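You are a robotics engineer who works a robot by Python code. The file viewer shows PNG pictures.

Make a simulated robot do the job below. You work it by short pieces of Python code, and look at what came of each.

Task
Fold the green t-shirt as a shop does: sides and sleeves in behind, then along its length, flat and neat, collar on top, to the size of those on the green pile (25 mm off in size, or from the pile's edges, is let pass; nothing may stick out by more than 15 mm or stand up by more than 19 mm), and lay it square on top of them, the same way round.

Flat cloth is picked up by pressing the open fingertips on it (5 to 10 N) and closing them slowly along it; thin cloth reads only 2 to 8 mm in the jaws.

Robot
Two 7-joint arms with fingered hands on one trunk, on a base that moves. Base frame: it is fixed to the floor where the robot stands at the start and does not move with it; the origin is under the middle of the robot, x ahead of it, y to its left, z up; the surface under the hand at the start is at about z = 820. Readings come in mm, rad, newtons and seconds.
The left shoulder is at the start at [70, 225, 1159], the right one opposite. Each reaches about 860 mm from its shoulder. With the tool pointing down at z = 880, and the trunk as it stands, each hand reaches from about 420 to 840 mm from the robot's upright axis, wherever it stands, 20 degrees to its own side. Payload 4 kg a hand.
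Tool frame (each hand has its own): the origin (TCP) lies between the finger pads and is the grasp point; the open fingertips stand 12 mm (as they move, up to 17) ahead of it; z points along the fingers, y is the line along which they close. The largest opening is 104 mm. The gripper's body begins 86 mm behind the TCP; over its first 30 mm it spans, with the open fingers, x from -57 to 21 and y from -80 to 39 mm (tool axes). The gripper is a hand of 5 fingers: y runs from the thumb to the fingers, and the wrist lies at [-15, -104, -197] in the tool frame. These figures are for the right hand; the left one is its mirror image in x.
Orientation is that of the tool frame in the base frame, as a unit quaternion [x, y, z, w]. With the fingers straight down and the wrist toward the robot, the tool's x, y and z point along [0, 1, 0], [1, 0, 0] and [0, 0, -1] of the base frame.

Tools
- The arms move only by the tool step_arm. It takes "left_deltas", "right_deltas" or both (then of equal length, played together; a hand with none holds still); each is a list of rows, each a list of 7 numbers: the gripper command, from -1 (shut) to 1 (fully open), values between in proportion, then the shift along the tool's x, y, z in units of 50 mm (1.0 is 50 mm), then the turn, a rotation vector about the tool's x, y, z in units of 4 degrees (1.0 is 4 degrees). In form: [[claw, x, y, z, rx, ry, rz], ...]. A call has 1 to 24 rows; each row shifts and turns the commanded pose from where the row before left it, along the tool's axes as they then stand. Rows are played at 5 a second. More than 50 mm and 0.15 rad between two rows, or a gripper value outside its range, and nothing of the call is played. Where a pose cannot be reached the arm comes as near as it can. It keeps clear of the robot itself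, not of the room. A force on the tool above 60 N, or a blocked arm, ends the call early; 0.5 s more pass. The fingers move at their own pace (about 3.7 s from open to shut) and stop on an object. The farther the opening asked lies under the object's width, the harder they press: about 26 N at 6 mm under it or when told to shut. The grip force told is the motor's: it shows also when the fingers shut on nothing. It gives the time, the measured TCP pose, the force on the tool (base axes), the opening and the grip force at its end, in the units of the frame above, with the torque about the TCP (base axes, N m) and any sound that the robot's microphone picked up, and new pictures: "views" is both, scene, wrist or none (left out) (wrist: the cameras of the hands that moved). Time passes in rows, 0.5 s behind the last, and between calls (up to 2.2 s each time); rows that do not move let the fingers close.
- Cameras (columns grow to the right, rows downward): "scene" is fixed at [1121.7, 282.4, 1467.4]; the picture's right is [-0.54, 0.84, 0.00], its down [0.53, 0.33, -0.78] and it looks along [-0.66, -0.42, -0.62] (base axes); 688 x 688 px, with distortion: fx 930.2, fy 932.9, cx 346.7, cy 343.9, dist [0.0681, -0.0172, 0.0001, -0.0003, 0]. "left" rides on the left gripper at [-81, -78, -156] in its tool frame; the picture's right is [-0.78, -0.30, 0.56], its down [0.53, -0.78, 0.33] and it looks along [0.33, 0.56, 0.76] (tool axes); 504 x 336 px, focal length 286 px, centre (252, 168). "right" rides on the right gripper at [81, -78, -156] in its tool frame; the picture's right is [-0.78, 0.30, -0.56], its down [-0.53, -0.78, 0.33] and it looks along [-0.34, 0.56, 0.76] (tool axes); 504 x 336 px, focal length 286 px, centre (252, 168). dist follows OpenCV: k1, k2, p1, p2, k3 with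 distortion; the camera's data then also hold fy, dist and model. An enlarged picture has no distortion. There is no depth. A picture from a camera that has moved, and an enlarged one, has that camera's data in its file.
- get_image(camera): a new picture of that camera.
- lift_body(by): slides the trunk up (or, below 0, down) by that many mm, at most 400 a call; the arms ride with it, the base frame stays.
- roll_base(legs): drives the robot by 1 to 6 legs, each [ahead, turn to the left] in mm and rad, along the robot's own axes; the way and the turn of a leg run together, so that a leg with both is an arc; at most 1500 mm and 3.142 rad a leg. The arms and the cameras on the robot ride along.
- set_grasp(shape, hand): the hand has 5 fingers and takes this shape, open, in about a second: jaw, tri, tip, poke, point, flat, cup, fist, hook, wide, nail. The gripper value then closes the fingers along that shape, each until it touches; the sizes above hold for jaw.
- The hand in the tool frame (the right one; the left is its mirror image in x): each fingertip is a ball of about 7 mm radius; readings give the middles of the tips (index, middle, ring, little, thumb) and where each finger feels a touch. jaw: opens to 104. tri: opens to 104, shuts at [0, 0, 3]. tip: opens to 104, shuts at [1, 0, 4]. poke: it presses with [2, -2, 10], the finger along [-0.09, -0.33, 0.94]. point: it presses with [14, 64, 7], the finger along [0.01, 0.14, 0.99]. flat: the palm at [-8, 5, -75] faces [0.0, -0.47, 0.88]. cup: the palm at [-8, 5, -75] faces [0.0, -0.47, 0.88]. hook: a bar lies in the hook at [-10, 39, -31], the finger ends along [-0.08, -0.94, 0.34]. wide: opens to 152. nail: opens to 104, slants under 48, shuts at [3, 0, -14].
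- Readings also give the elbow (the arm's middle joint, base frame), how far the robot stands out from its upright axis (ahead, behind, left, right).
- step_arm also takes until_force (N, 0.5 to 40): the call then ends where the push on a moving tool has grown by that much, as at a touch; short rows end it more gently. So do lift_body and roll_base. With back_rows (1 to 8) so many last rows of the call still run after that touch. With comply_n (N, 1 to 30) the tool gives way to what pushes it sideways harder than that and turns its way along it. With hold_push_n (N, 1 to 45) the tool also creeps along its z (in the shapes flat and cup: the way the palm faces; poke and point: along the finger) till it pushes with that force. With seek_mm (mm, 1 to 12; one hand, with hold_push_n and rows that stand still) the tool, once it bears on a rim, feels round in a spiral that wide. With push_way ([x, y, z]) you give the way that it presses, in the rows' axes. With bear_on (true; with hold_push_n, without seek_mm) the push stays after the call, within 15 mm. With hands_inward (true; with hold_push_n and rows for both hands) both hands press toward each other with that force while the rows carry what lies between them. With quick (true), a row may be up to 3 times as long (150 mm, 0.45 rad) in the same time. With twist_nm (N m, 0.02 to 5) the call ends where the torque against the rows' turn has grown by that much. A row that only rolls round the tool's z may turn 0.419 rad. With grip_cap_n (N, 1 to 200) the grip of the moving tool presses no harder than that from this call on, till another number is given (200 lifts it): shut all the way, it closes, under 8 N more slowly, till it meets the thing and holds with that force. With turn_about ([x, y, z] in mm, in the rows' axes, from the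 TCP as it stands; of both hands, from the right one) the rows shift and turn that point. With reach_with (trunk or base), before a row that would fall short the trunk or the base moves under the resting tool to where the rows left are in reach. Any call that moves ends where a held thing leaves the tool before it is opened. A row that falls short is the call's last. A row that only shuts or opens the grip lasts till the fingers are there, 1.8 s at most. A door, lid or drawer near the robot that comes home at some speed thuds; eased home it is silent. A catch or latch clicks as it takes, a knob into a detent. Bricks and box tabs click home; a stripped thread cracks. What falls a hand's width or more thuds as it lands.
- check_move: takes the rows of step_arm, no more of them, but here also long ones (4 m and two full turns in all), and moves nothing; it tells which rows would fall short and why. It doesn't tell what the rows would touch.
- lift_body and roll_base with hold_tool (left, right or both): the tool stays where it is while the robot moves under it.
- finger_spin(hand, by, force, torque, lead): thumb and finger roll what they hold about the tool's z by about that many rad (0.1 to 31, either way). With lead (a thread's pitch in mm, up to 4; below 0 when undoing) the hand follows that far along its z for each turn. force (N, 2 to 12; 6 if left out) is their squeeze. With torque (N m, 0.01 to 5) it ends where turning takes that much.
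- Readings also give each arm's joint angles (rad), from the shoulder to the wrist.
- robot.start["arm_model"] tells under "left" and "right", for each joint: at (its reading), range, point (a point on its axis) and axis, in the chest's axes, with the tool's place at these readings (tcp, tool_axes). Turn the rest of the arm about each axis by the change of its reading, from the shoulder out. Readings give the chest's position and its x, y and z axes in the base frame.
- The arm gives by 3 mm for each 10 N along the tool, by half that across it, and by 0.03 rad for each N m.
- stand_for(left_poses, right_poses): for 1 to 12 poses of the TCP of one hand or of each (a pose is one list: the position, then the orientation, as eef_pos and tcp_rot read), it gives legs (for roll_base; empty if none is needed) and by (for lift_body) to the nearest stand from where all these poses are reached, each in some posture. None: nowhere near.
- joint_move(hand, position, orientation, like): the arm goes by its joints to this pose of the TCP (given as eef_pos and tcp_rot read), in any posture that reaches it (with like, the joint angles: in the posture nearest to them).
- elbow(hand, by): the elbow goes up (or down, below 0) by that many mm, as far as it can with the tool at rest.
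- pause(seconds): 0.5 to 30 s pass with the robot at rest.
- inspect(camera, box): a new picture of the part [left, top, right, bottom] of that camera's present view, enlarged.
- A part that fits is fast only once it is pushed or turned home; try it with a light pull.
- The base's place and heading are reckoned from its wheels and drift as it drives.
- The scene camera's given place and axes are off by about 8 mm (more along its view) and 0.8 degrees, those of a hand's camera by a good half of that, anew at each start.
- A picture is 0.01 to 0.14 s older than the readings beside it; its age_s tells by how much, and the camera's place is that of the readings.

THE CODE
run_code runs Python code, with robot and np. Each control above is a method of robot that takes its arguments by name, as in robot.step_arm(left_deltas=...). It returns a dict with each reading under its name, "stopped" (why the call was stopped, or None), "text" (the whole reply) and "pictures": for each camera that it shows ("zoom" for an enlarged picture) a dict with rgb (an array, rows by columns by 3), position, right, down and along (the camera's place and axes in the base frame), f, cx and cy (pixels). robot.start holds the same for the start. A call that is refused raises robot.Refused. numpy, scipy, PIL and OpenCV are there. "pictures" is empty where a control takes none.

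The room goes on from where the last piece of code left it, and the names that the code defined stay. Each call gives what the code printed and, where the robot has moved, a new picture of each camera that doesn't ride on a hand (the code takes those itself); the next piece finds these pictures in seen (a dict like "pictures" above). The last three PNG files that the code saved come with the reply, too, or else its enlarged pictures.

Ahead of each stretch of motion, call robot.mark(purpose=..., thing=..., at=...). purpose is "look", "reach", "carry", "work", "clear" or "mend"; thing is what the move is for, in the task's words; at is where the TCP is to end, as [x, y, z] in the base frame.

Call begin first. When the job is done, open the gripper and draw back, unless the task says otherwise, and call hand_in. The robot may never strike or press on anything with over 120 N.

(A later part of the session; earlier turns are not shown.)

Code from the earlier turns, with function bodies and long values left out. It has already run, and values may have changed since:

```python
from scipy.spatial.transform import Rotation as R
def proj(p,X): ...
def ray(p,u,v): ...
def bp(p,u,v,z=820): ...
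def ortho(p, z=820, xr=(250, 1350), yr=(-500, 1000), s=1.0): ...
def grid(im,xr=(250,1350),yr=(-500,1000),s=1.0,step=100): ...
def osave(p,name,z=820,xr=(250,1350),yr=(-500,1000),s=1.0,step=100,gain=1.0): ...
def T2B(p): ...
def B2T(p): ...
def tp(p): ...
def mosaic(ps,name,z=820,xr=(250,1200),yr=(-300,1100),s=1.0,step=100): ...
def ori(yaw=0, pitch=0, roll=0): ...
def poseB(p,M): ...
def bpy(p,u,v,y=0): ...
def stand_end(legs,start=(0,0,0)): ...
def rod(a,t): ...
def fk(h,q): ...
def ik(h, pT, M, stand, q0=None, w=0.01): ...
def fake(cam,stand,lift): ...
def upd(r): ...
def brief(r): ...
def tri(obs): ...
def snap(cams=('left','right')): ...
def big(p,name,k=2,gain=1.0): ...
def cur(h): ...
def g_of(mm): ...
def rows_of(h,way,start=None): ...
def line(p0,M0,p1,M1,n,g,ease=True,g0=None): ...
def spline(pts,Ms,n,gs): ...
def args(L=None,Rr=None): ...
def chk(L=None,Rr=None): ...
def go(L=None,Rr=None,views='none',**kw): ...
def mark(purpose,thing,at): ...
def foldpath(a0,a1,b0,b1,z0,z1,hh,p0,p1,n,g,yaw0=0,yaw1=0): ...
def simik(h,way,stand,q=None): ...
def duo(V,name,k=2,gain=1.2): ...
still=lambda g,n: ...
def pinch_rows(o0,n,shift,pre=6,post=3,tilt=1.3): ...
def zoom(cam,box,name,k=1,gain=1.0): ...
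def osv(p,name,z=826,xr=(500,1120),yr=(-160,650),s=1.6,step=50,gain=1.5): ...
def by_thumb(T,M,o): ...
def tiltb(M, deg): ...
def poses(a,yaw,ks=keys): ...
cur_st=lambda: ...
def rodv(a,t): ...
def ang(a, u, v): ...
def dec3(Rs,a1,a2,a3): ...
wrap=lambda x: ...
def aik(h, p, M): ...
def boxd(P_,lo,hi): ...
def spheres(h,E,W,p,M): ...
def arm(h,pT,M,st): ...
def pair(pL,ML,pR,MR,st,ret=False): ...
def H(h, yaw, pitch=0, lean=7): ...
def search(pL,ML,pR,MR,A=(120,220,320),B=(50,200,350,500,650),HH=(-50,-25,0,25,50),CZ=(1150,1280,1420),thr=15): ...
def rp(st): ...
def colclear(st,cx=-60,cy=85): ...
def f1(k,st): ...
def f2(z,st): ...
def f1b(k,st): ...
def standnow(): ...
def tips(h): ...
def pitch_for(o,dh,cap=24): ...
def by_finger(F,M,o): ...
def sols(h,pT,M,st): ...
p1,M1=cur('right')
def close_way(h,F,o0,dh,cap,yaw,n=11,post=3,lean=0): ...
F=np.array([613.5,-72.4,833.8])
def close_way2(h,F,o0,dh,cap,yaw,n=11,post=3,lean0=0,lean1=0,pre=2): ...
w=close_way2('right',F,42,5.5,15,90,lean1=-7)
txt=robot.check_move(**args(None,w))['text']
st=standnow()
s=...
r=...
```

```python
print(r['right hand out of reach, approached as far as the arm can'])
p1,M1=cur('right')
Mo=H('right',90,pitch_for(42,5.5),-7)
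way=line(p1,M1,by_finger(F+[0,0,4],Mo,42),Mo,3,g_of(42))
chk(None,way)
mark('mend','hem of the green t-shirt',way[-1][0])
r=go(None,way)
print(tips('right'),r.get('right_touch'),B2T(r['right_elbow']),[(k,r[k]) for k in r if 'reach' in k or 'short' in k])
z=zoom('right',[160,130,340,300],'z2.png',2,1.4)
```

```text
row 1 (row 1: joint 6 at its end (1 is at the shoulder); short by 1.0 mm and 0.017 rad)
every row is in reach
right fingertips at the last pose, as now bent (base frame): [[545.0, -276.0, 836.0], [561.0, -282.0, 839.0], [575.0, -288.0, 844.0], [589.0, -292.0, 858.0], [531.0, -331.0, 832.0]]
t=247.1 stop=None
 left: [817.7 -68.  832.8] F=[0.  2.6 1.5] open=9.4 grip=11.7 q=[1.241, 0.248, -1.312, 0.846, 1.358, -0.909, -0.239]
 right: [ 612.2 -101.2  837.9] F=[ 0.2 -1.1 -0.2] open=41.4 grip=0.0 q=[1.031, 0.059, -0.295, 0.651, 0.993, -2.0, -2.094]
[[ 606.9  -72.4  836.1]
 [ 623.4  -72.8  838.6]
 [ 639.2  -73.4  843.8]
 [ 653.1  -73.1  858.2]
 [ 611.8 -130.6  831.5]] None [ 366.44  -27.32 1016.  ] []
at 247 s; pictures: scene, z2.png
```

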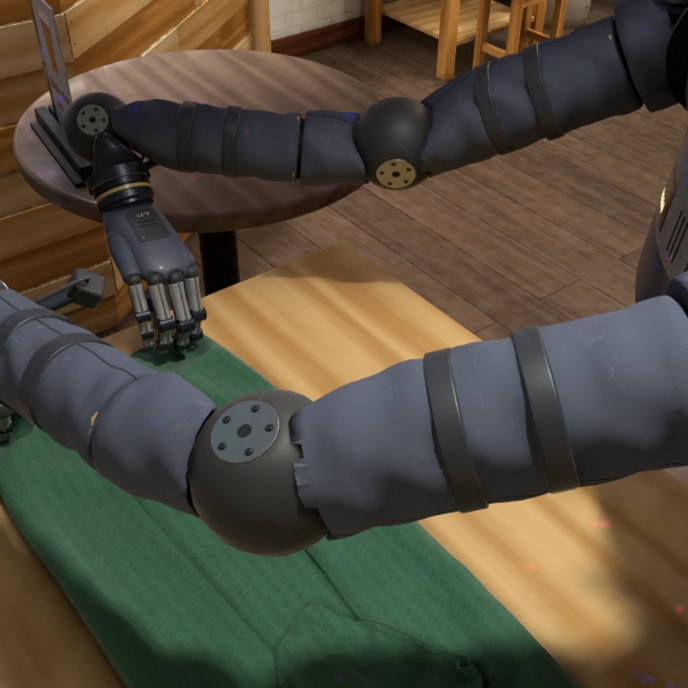

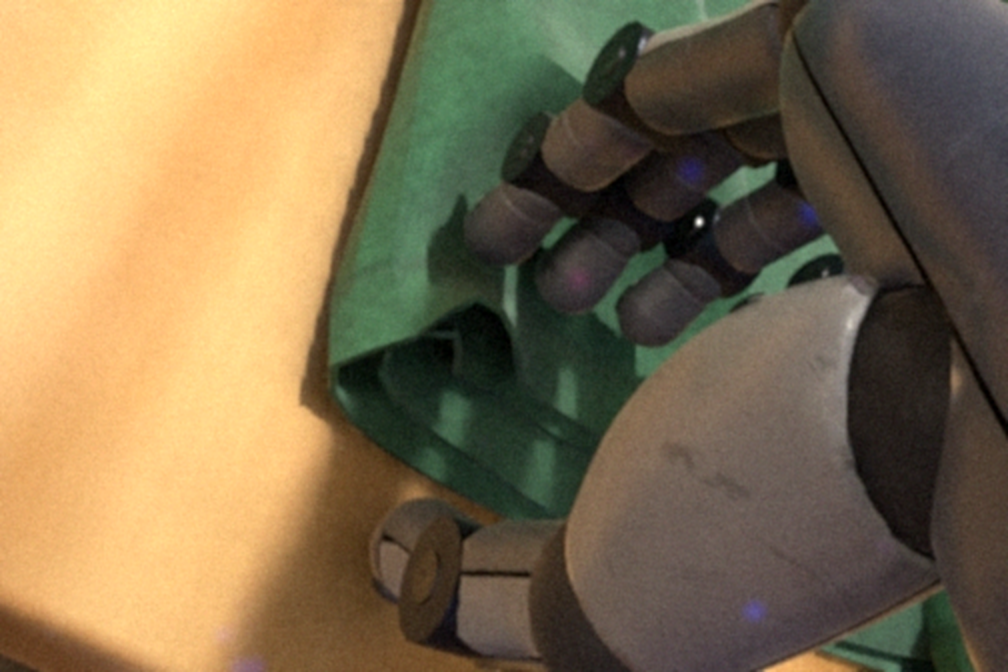

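```python
r=upd(robot.elbow(hand='right',by=100)); brief(r); print(B2T(r['right_elbow']))
if r['right_joint angles'][5]>-1.85 and r['right_joint angles'][2]<0:
    w=close_way2('right',F,42,5.5,17,90,lean0=-7,lean1=-7,pre=5)
    txt=robot.check_move(**args(None,w))['text']; print(txt)
    if 'every row' in txt:
        mark('mend','hem of the green t-shirt',w[-1][0])
        r=go(None,w,hold_push_n=6)
        print(tips('right'),r.get('right_touch'),r['right_fingertips'],[k for k in r if 'reach' in k or 'short' in k])
z=zoom('right',[160,130,340,300],'z2.png',2,1.4)
```

```text
t=249.5 stop=None
 left: [817.7 -68.1 832.8] F=[-0.3  2.6  2. ] open=9.4 grip=11.4 q=[1.241, 0.248, -1.312, 0.846, 1.36, -0.908, -0.239]
 right: [ 613.2 -101.1  837.9] F=[-0.5 -1.3  1. ] open=41.3 grip=0.2 q=[1.41, 0.269, -1.831, 0.642, 2.449, -1.55, -2.169]
[ 343.31  -83.63 1112.  ]
every row is in reach
right fingertips at the last pose, as now bent (base frame): [[551.0, -259.0, 835.0], [567.0, -265.0, 837.0], [581.0, -272.0, 842.0], [594.0, -279.0, 856.0], [538.0, -313.0, 820.0]]
t=253.8 stop=None
 left: [817.6 -67.8 833. ] F=[0.1 1.7 0.5] open=9.3 grip=11.9 q=[1.241, 0.248, -1.312, 0.845, 1.358, -0.908, -0.241]
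 right: [613.2 -82.9 831.5] F=[-1.5 -1.2  6.7] open=9.7 grip=12.9 q=[1.314, 0.138, -1.752, 0.323, 2.512, -1.765, -2.267]
[[607.9 -71.2 830.4]
 [624.6 -72.2 834. ]
 [639.7 -76.1 837.6]
 [654.5 -78.8 851.5]
 [613.3 -87.  830.4]] [None, None, None, None, [4.7, -5.8, 9.6]] [[5.8, 10.8, 3.8], [-11.2, 10.9, 2.2], [-26.8, 8.2, -0.5], [-43.2, 9.7, -12.6], [-0.1, -4.3, -0.2]] []
at 254 s; pictures: scene, z2.png
```

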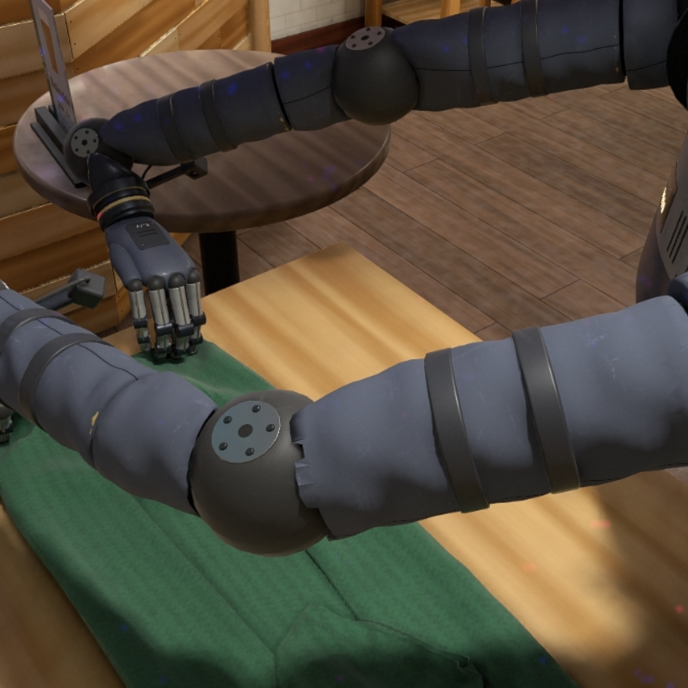

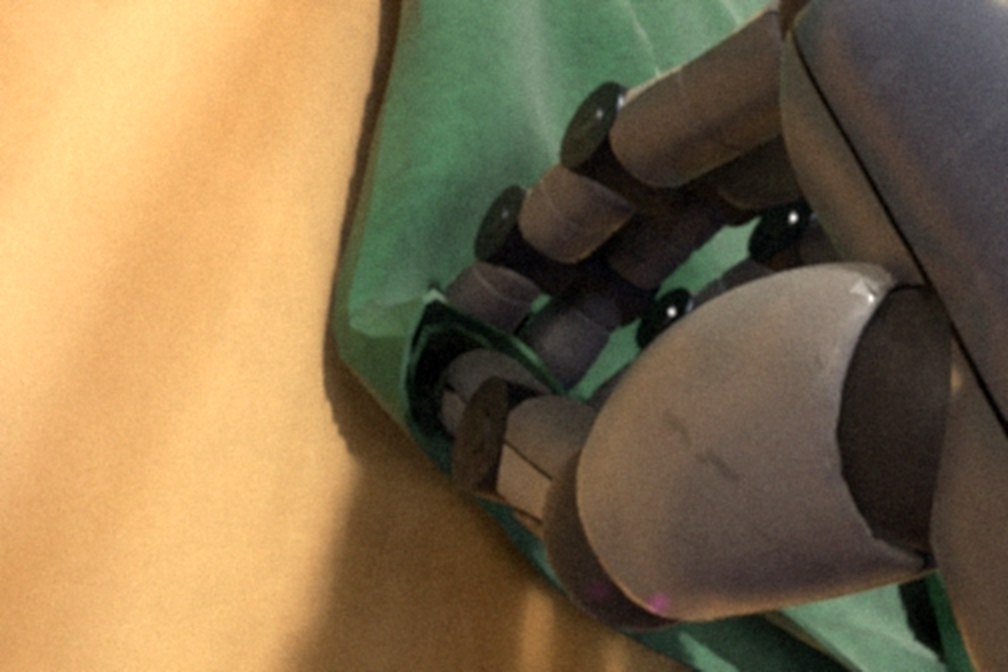

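```python
z=zoom('right',[210,180,310,310],'z2.png',2,2.2)
osv(z,'o2.png',823,(570,700),(-140,-30),7,10,2.0)
V=snap(); duo(V,'d.png',1.8,1.4)
```

```text
at 254 s; pictures: z2.png, o2.png, d.png
```

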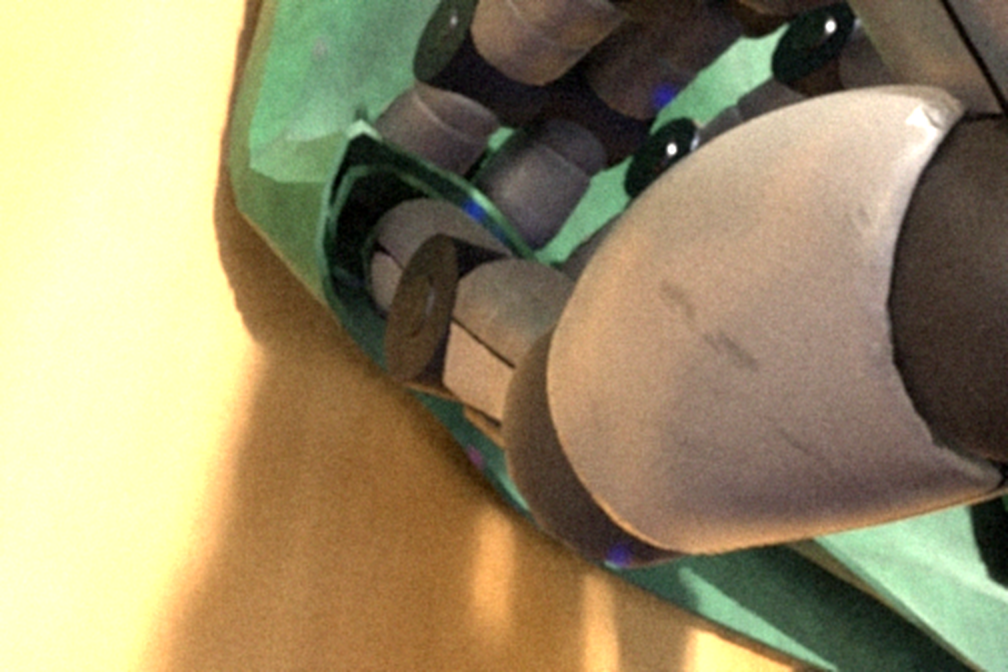

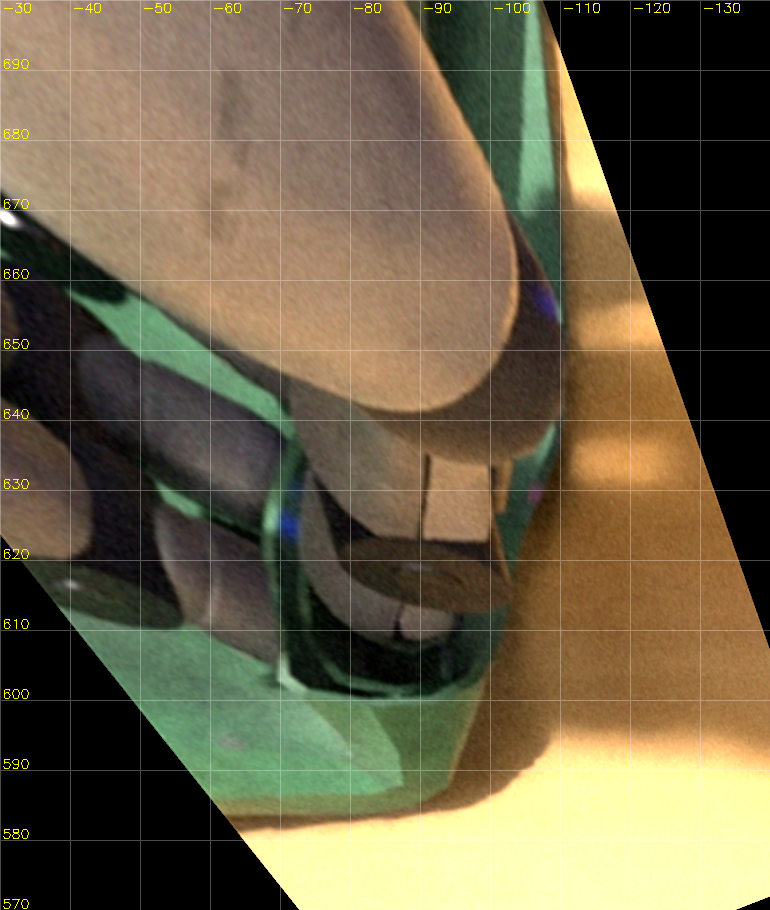

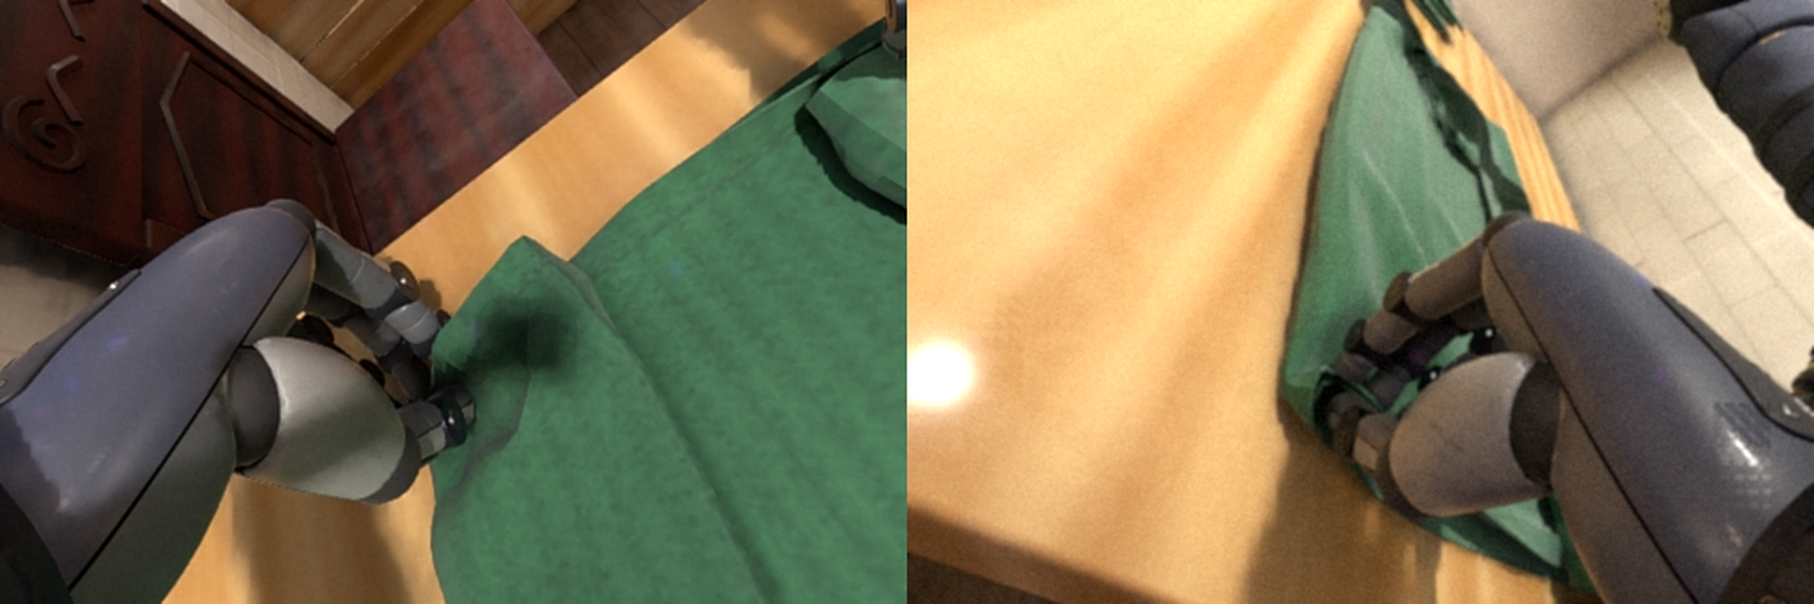

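```python
p0,M0=cur('left'); p1,M1=cur('right')
L=line(p0,M0,[818,-55,885],H('left',-90,0,0),6,-1); Rr=line(p1,M1,[612,-62,885],H('right',90,5,-4),6,-1)
chk(L,Rr)
mark('work','hem of the green t-shirt',(818,-55,885))
r=go(L,Rr)
print(r['left_fingertips'],r['right_fingertips'])
V=snap(); duo(V,'d.png',1.8,1.4)
z=zoom('right',[170,150,360,336],'z2.png',2,1.8)
z=zoom('left',[170,130,400,330],'z1.png',2,1.6)
```

```text
every row is in reach
left fingertips at the last pose, as now bent (base frame): [[741.0, -339.0, 880.0], [757.0, -346.0, 880.0], [773.0, -347.0, 883.0], [787.0, -355.0, 895.0], [751.0, -327.0, 882.0]]
right fingertips at the last pose, as now bent (base frame): [[552.0, -255.0, 879.0], [568.0, -260.0, 881.0], [581.0, -269.0, 885.0], [596.0, -274.0, 898.0], [552.0, -271.0, 882.0]]
t=256.3 stop=None
 left: [818.3 -55.6 883.3] F=[-0.3 -0.1 -0.2] open=9.1 grip=11.7 q=[1.281, 0.361, -1.286, 1.054, 1.33, -0.956, -0.133]
 right: [612.  -61.5 882.3] F=[-2.  -0.5  1.9] open=8.2 grip=12.3 q=[1.471, 0.356, -1.719, 0.955, 2.328, -1.504, -1.899]
[[-6.0, 9.9, 3.2], [11.6, 11.1, 3.4], [26.6, 6.7, -0.2], [42.0, 8.8, -11.6], [-1.3, -3.8, 0.1]] [[6.2, 9.6, 3.0], [-11.1, 10.7, 3.2], [-26.7, 6.4, 1.1], [-42.8, 8.7, -12.2], [1.0, -5.3, 0.8]]
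at 256 s; pictures: scene, d.png, z2.png, z1.png
```

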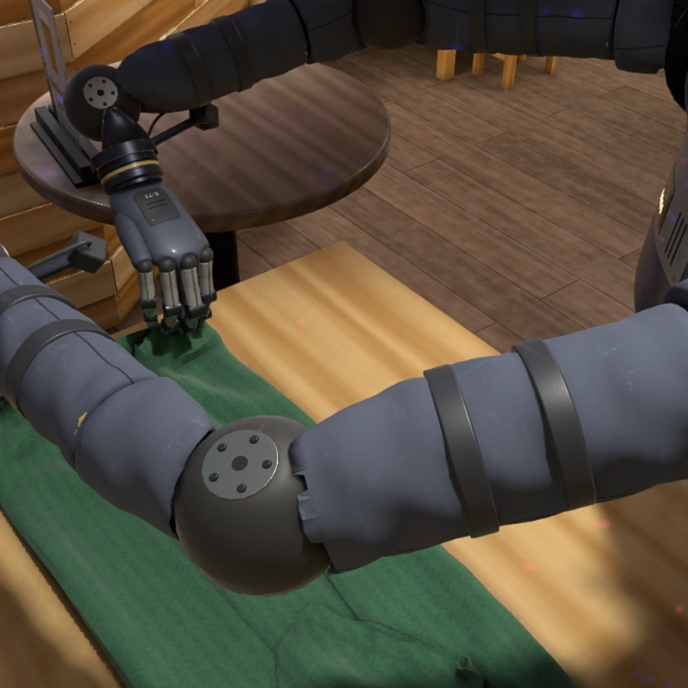

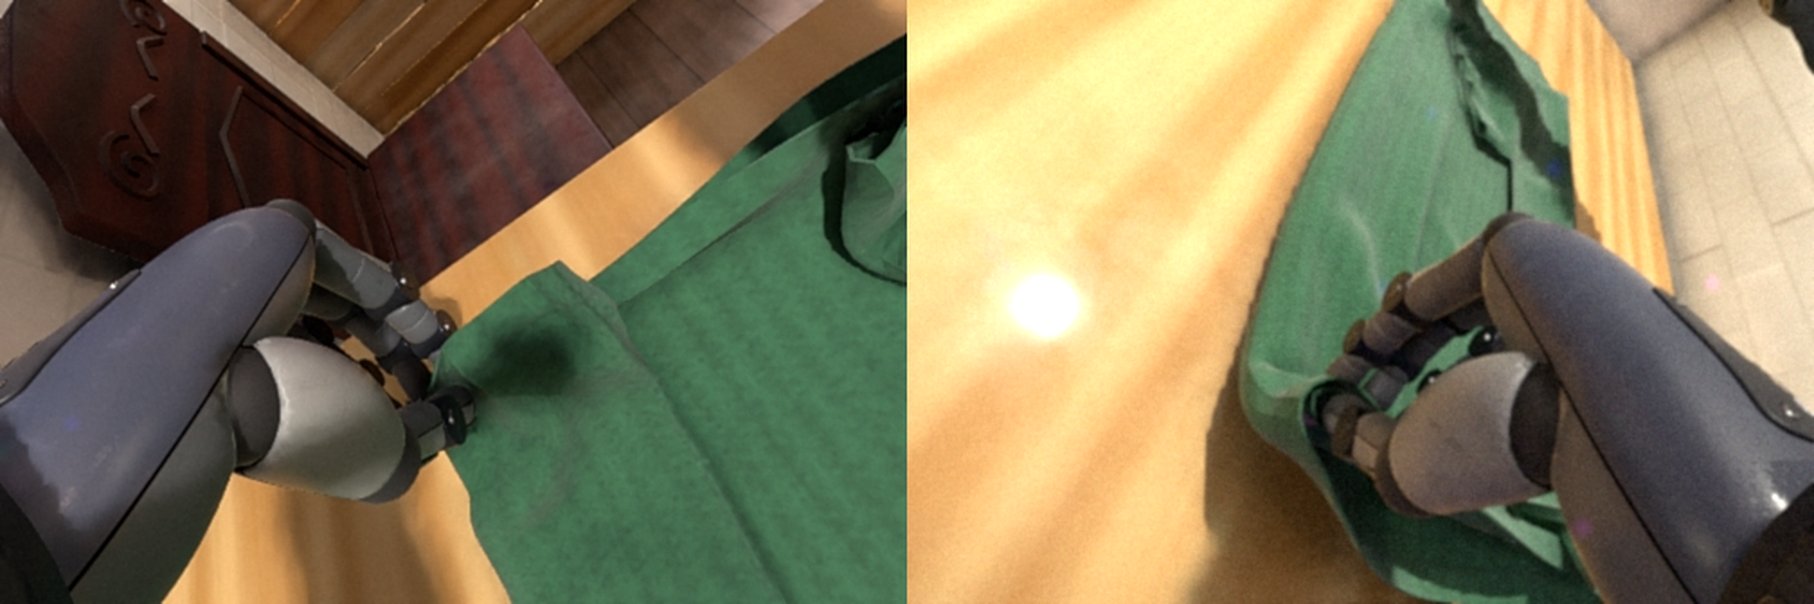

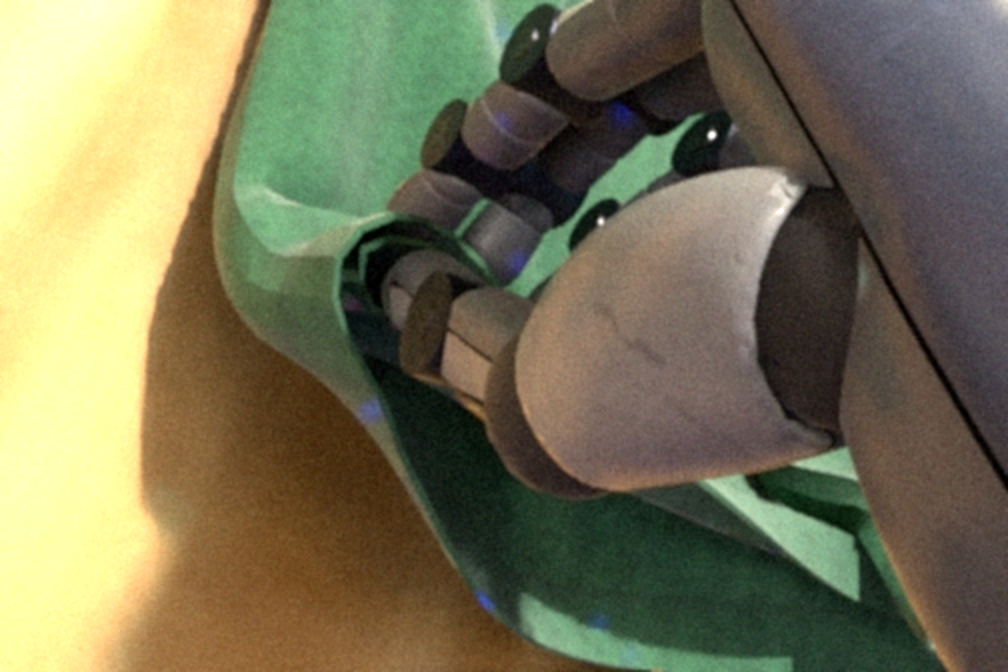

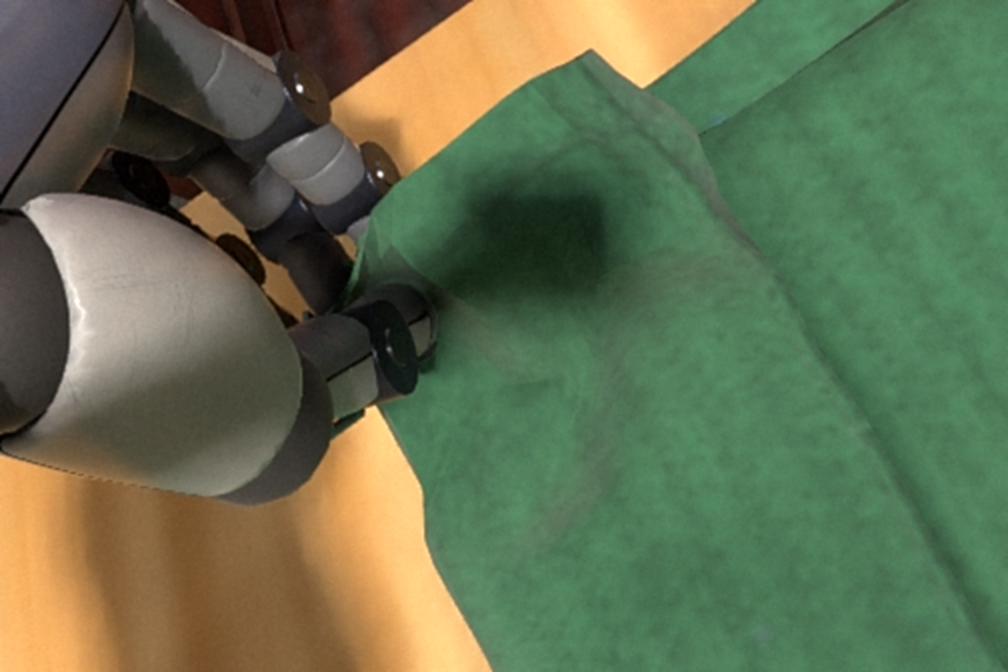

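```python
st=standnow(); print(st)
def f1c(k,st): return pair([818,k[0],k[1]],H('left',-90,k[2],0),[610,k[0],k[1]],H('right',90,-k[2],0),st)
HD=list(range(-50,26,5)); print(' '*18,''.join(f'{h:4d}' for h in HD))
for k in [(20,960,3),(100,1035,6),(180,1080,10),(240,1095,14),(280,1090,16),(320,1080,18),(350,1068,20),(385,1050,22),(440,1005,26),(490,945,30),(520,895,33),(535,860,36)]:
    print(f'{str(k):18s}',''.join(f'{int(f1c(k,(st[0],st[1],hd,st[3]))):4d}' for hd in HD))
print('collar            ',''.join(f'{int(f2(840,(st[0],st[1],hd,st[3]))):4d}' for hd in HD))
```

```text
(286.4, 402.0, -46.2, 1167.2)
                    -50 -45 -40 -35 -30 -25 -20 -15 -10  -5   0   5  10  15  20  25
(20, 960, 3)         85  85  85  85  85  85  78  -1  -1  -1  -1  -1  -1  -1  -1  -1
(100, 1035, 6)       85  85  85  85  85  85  85  85  82  66  -1  -1  -1  -1  -1  -1
(180, 1080, 10)      85  85  85  85  85  85  85  85  85  85  83  68  -1  -1  -1  -1
(240, 1095, 14)      81  85  85  85  85  85  85  85  85  85  85  85  77  -2  -1  -1
(280, 1090, 16)      70  80  85  85  85  85  85  85  85  85  85  85  85  -2  -2  -1
(320, 1080, 18)      60  69  79  85  85  85  85  85  85  85  85  85  85  80  -2  -2
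(350, 1068, 20)      -2  60  69  78  85  85  85  85  85  85  85  85  85  80  -2  -2
(385, 1050, 22)      -2  -2  58  67  76  85  85  85  85  85  85  85  85  85  81  -2
(440, 1005, 26)      -2  -2  -2  -2  -2  66  75  83  85  85  85  85  85  85  85  85
(490, 945, 30)       -2  -2  -2  -2  -2  -2  -2  64  74  83  85  85  85  85  85  85
(520, 895, 33)       -2  -2  -2  -2  -2  -2  -2  -2  60  70  79  85  85  85  85  85
(535, 860, 36)       -2  -2  -2  -2  -2  -2  -2  -2  -2  60  63  63  63  63  63  63
collar               -2  -2  -2  -2  -2  -2  -2  -2  -2  -2  -2  -2  -2  59  48  14
at 256 s; pictures: none, as the robot has not moved
```

```python
p0,M0=cur('left'); p1,M1=cur('right')
KP=[(20,962,0),(100,1038,3),(180,1084,7),(245,1097,11),(330,1080,17)]
L=spline([p0]+[[819,b,z] for b,z,t in KP],[M0]+[H('left',-90,t,0) for b,z,t in KP],24,-1)
Rr=spline([p1]+[[610,b,z] for b,z,t in KP],[M1]+[H('right',90,-t,0) for b,z,t in KP],24,-1)
txt=robot.check_move(**args(L,Rr))['text']; print(txt)
if 'every row' in txt:
    mark('work','green t-shirt, folded along its length',(819,330,1080))
    r=go(L,Rr); print([(k,r[k]) for k in r if 'reach' in k or 'short' in k or 'stopped in' in k])
    print(B2T(r['right_elbow']),B2T(r['left_elbow']))
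    V=snap(); duo(V,'d.png',1.8,1.3)
```

```text
every row is in reach
left fingertips at the last pose, as now bent (base frame): [[874.0, 24.0, 1077.0], [890.0, 17.0, 1078.0], [907.0, 17.0, 1079.0], [921.0, 12.0, 1092.0], [884.0, 35.0, 1076.0]]
right fingertips at the last pose, as now bent (base frame): [[682.0, 111.0, 1074.0], [698.0, 106.0, 1075.0], [712.0, 97.0, 1078.0], [729.0, 97.0, 1090.0], [682.0, 97.0, 1081.0]]
t=261.6 stop=None
 left: [ 819.5  331.4 1077.2] F=[-0.7  0.8 -1.6] open=8.8 grip=11.6 q=[1.244, 1.799, -1.063, 2.143, 2.164, -0.829, -0.536]
 right: [ 609.7  329.1 1080.6] F=[ 1.  -0.2 -0.5] open=7.4 grip=12.0 q=[2.098, -0.194, -1.595, 1.578, 2.316, -1.178, -0.707]
[]
[ 425.03   51.47 1328.  ] [ 699.07  766.31 1195.  ]
at 263 s; pictures: scene, d.png
```

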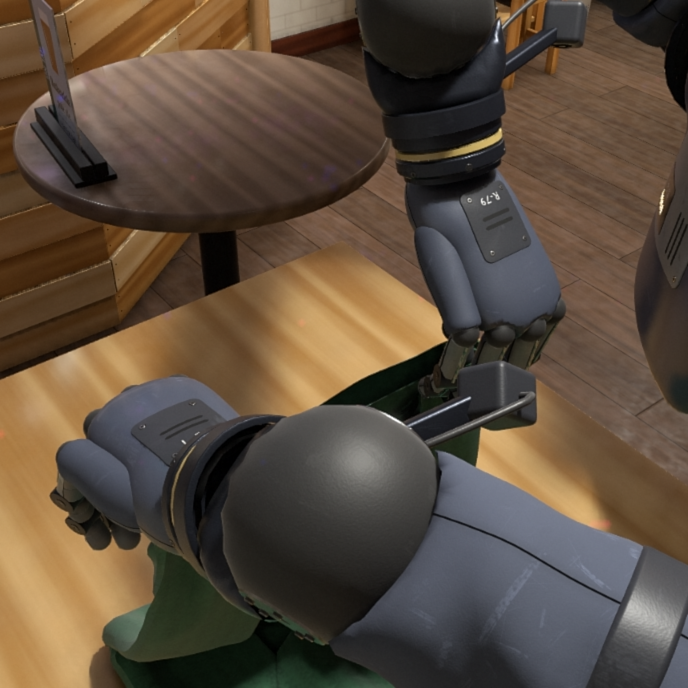

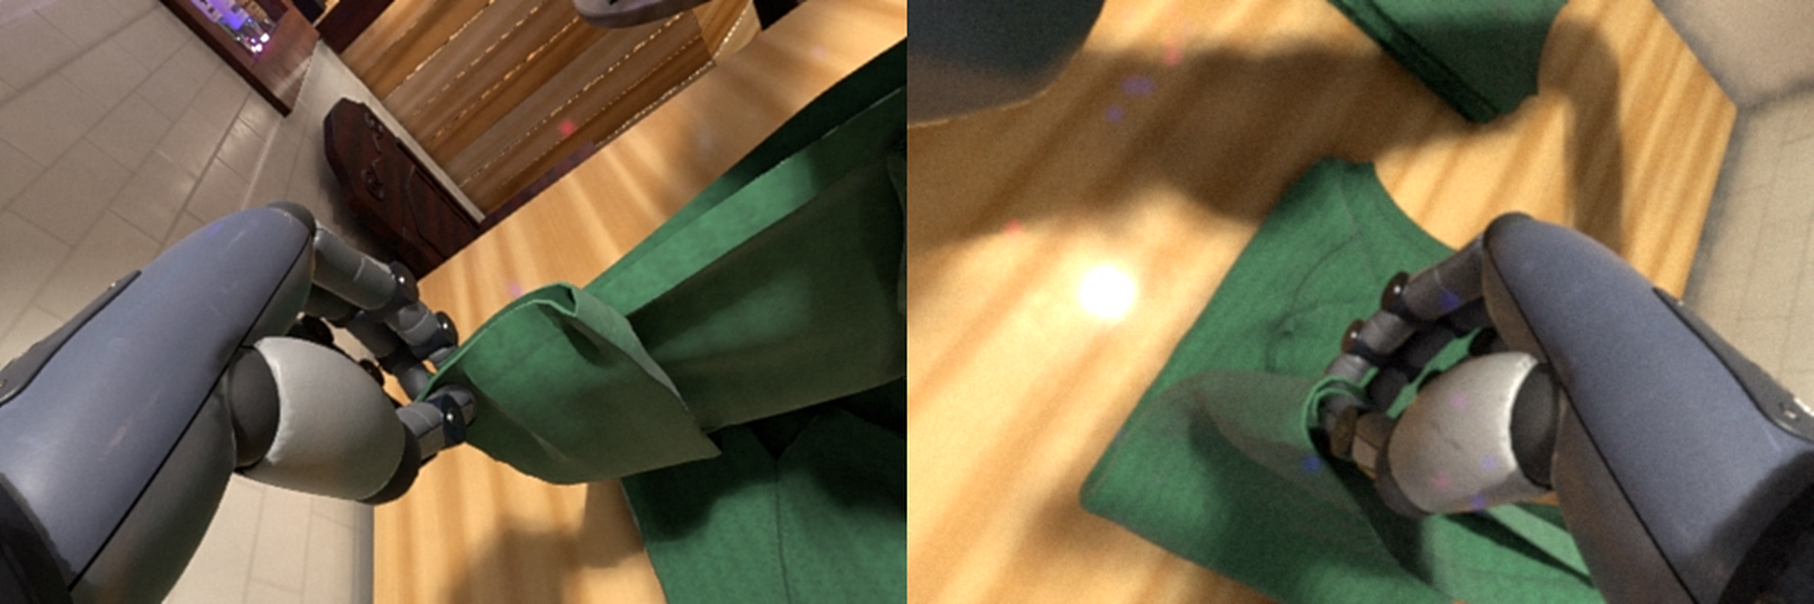

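```python
VG=V
osv(V['right'],'o1.png',826,(480,900),(160,700),2.0,20,1.4)
osv(V['left'],'o2.png',826,(600,1000),(100,460),2.2,20,1.4)
r=upd(robot.roll_base(legs=[[0,float(np.radians(58))]],hold_tool='both')); brief(r); print(standnow(),[(k,r[k]) for k in r if 'reach' in k or 'short' in k or 'stopped in' in k])
print(B2T(r['right_elbow']),B2T(r['left_elbow']))
V=snap(); duo(V,'d.png',1.8,1.3)
```

```text
t=272.0 stop=None
 left: [ 821.   338.6 1077.3] F=[-0.6  0.4 -1.1] open=8.8 grip=12.1 q=[1.47, 0.073, -1.18, 1.223, 1.93, -1.143, -0.717]
 right: [ 610.6  333.9 1080.9] F=[ 1.3 -0.3 -0.8] open=7.4 grip=12.4 q=[2.443, 0.908, -1.969, 2.379, 2.178, -1.096, -0.051]
(284.4, 400.2, 12.4, 1167.0) []
[ 600.63  -15.51 1329.  ] [ 628.43  711.87 1141.  ]
at 272 s; pictures: scene, o1.png, o2.png, d.png
```

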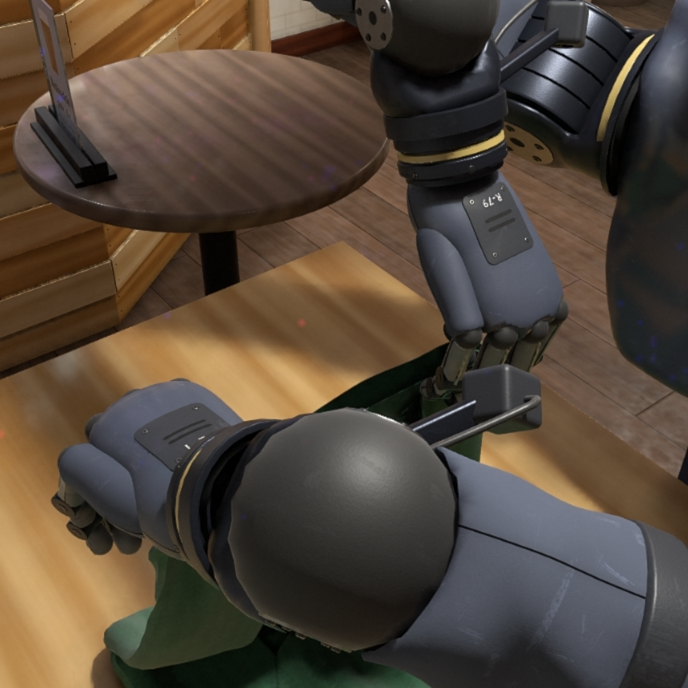

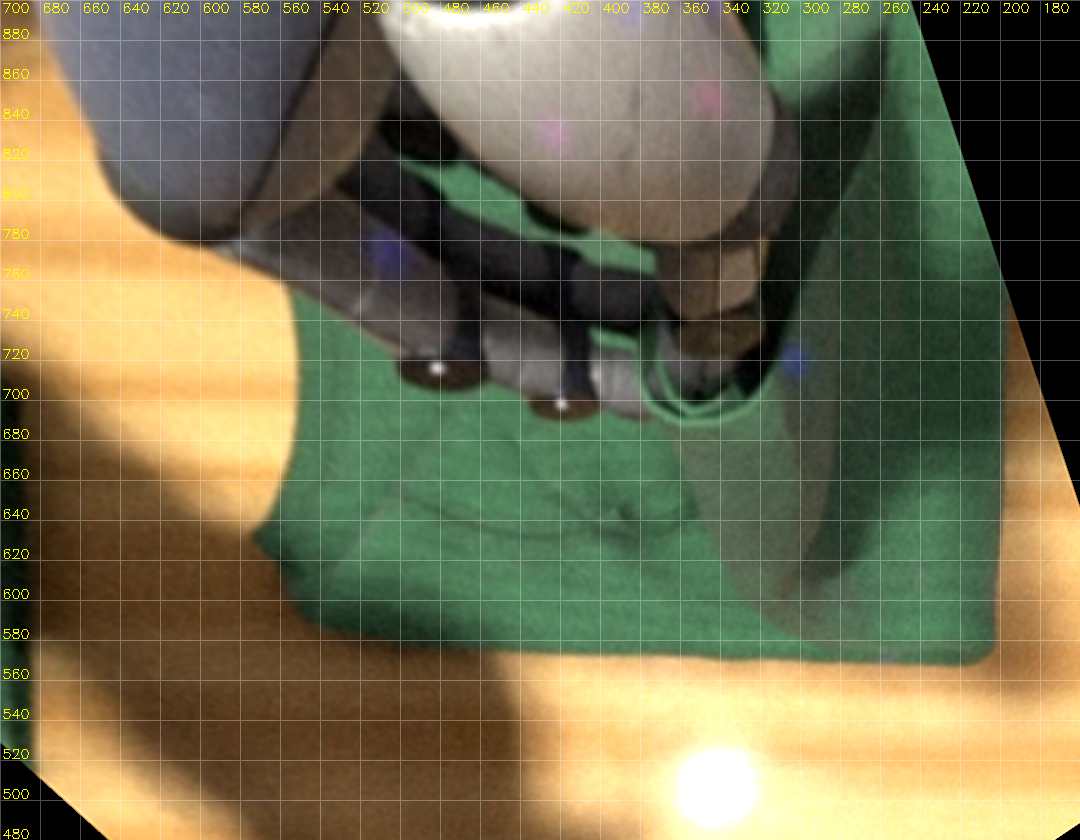

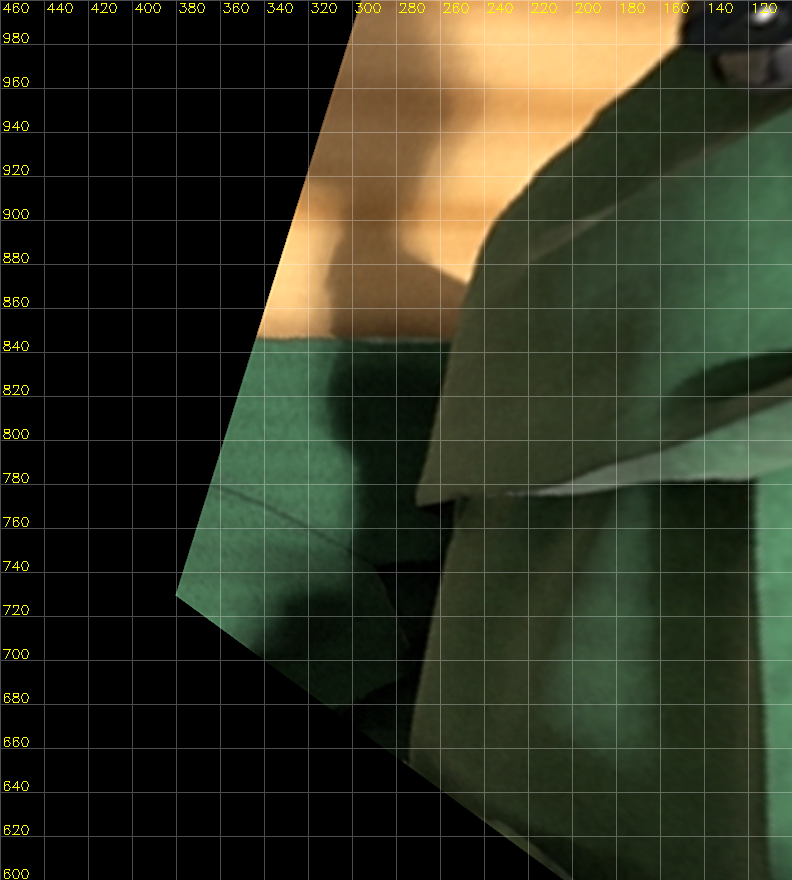

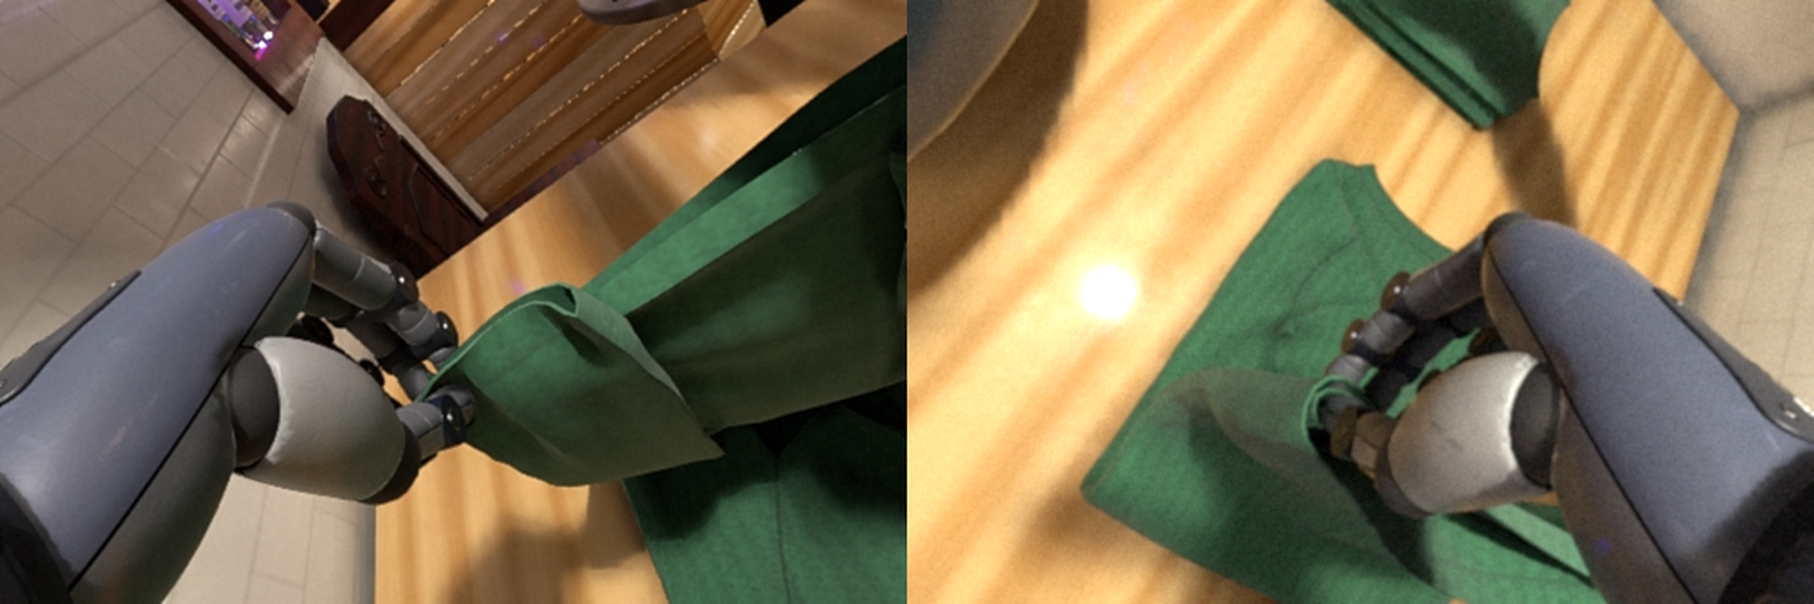

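```python
osv(V['right'],'o1.png',826,(480,900),(160,760),1.8,20,1.4)
p0,M0=cur('left'); p1,M1=cur('right')
KP=[(400,1040,22),(455,985,27),(492,925,31),(508,890,33)]
L=spline([p0]+[[821,b+6,z] for b,z,t in KP],[M0]+[H('left',-90,t,0) for b,z,t in KP],16,-1)
Rr=spline([p1]+[[611,b-6,z] for b,z,t in KP],[M1]+[H('right',90,-t,0) for b,z,t in KP],16,-1)
txt=robot.check_move(**args(L,Rr))['text']; print(txt)
if 'every row' in txt:
    mark('work','green t-shirt, folded along its length',(821,530,860))
    r=go(L,Rr); print([(k,r[k]) for k in r if 'reach' in k or 'short' in k or 'stopped in' in k])
    print(B2T(r['right_elbow']),B2T(r['left_elbow']))
    V=snap(); duo(V,'d.png',1.8,1.3)
    osv(V['right'],'o2.png',828,(520,900),(380,700),3,20,1.4)
```

```text
every row is in reach
left fingertips at the last pose, as now bent (base frame): [[938.0, 195.0, 892.0], [954.0, 190.0, 893.0], [970.0, 189.0, 893.0], [986.0, 189.0, 905.0], [947.0, 206.0, 888.0]]
right fingertips at the last pose, as now bent (base frame): [[741.0, 272.0, 882.0], [758.0, 265.0, 881.0], [772.0, 258.0, 886.0], [790.0, 261.0, 896.0], [743.0, 259.0, 892.0]]
t=276.0 stop=None
 left: [820.2 513.9 890.1] F=[0.3 1.  0.3] open=7.9 grip=12.1 q=[0.965, 0.403, -0.988, 1.155, 2.135, -1.244, -1.408]
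 right: [610.2 502.5 889.7] F=[ 3.1 -1.3  0.1] open=7.3 grip=11.7 q=[1.908, 0.045, -2.049, 1.934, 1.721, -0.965, 0.422]
[]
[ 711.77  266.51 1267.  ] [ 538.95  802.74 1000.  ]
at 276 s; pictures: scene, o1.png, d.png, o2.png
```

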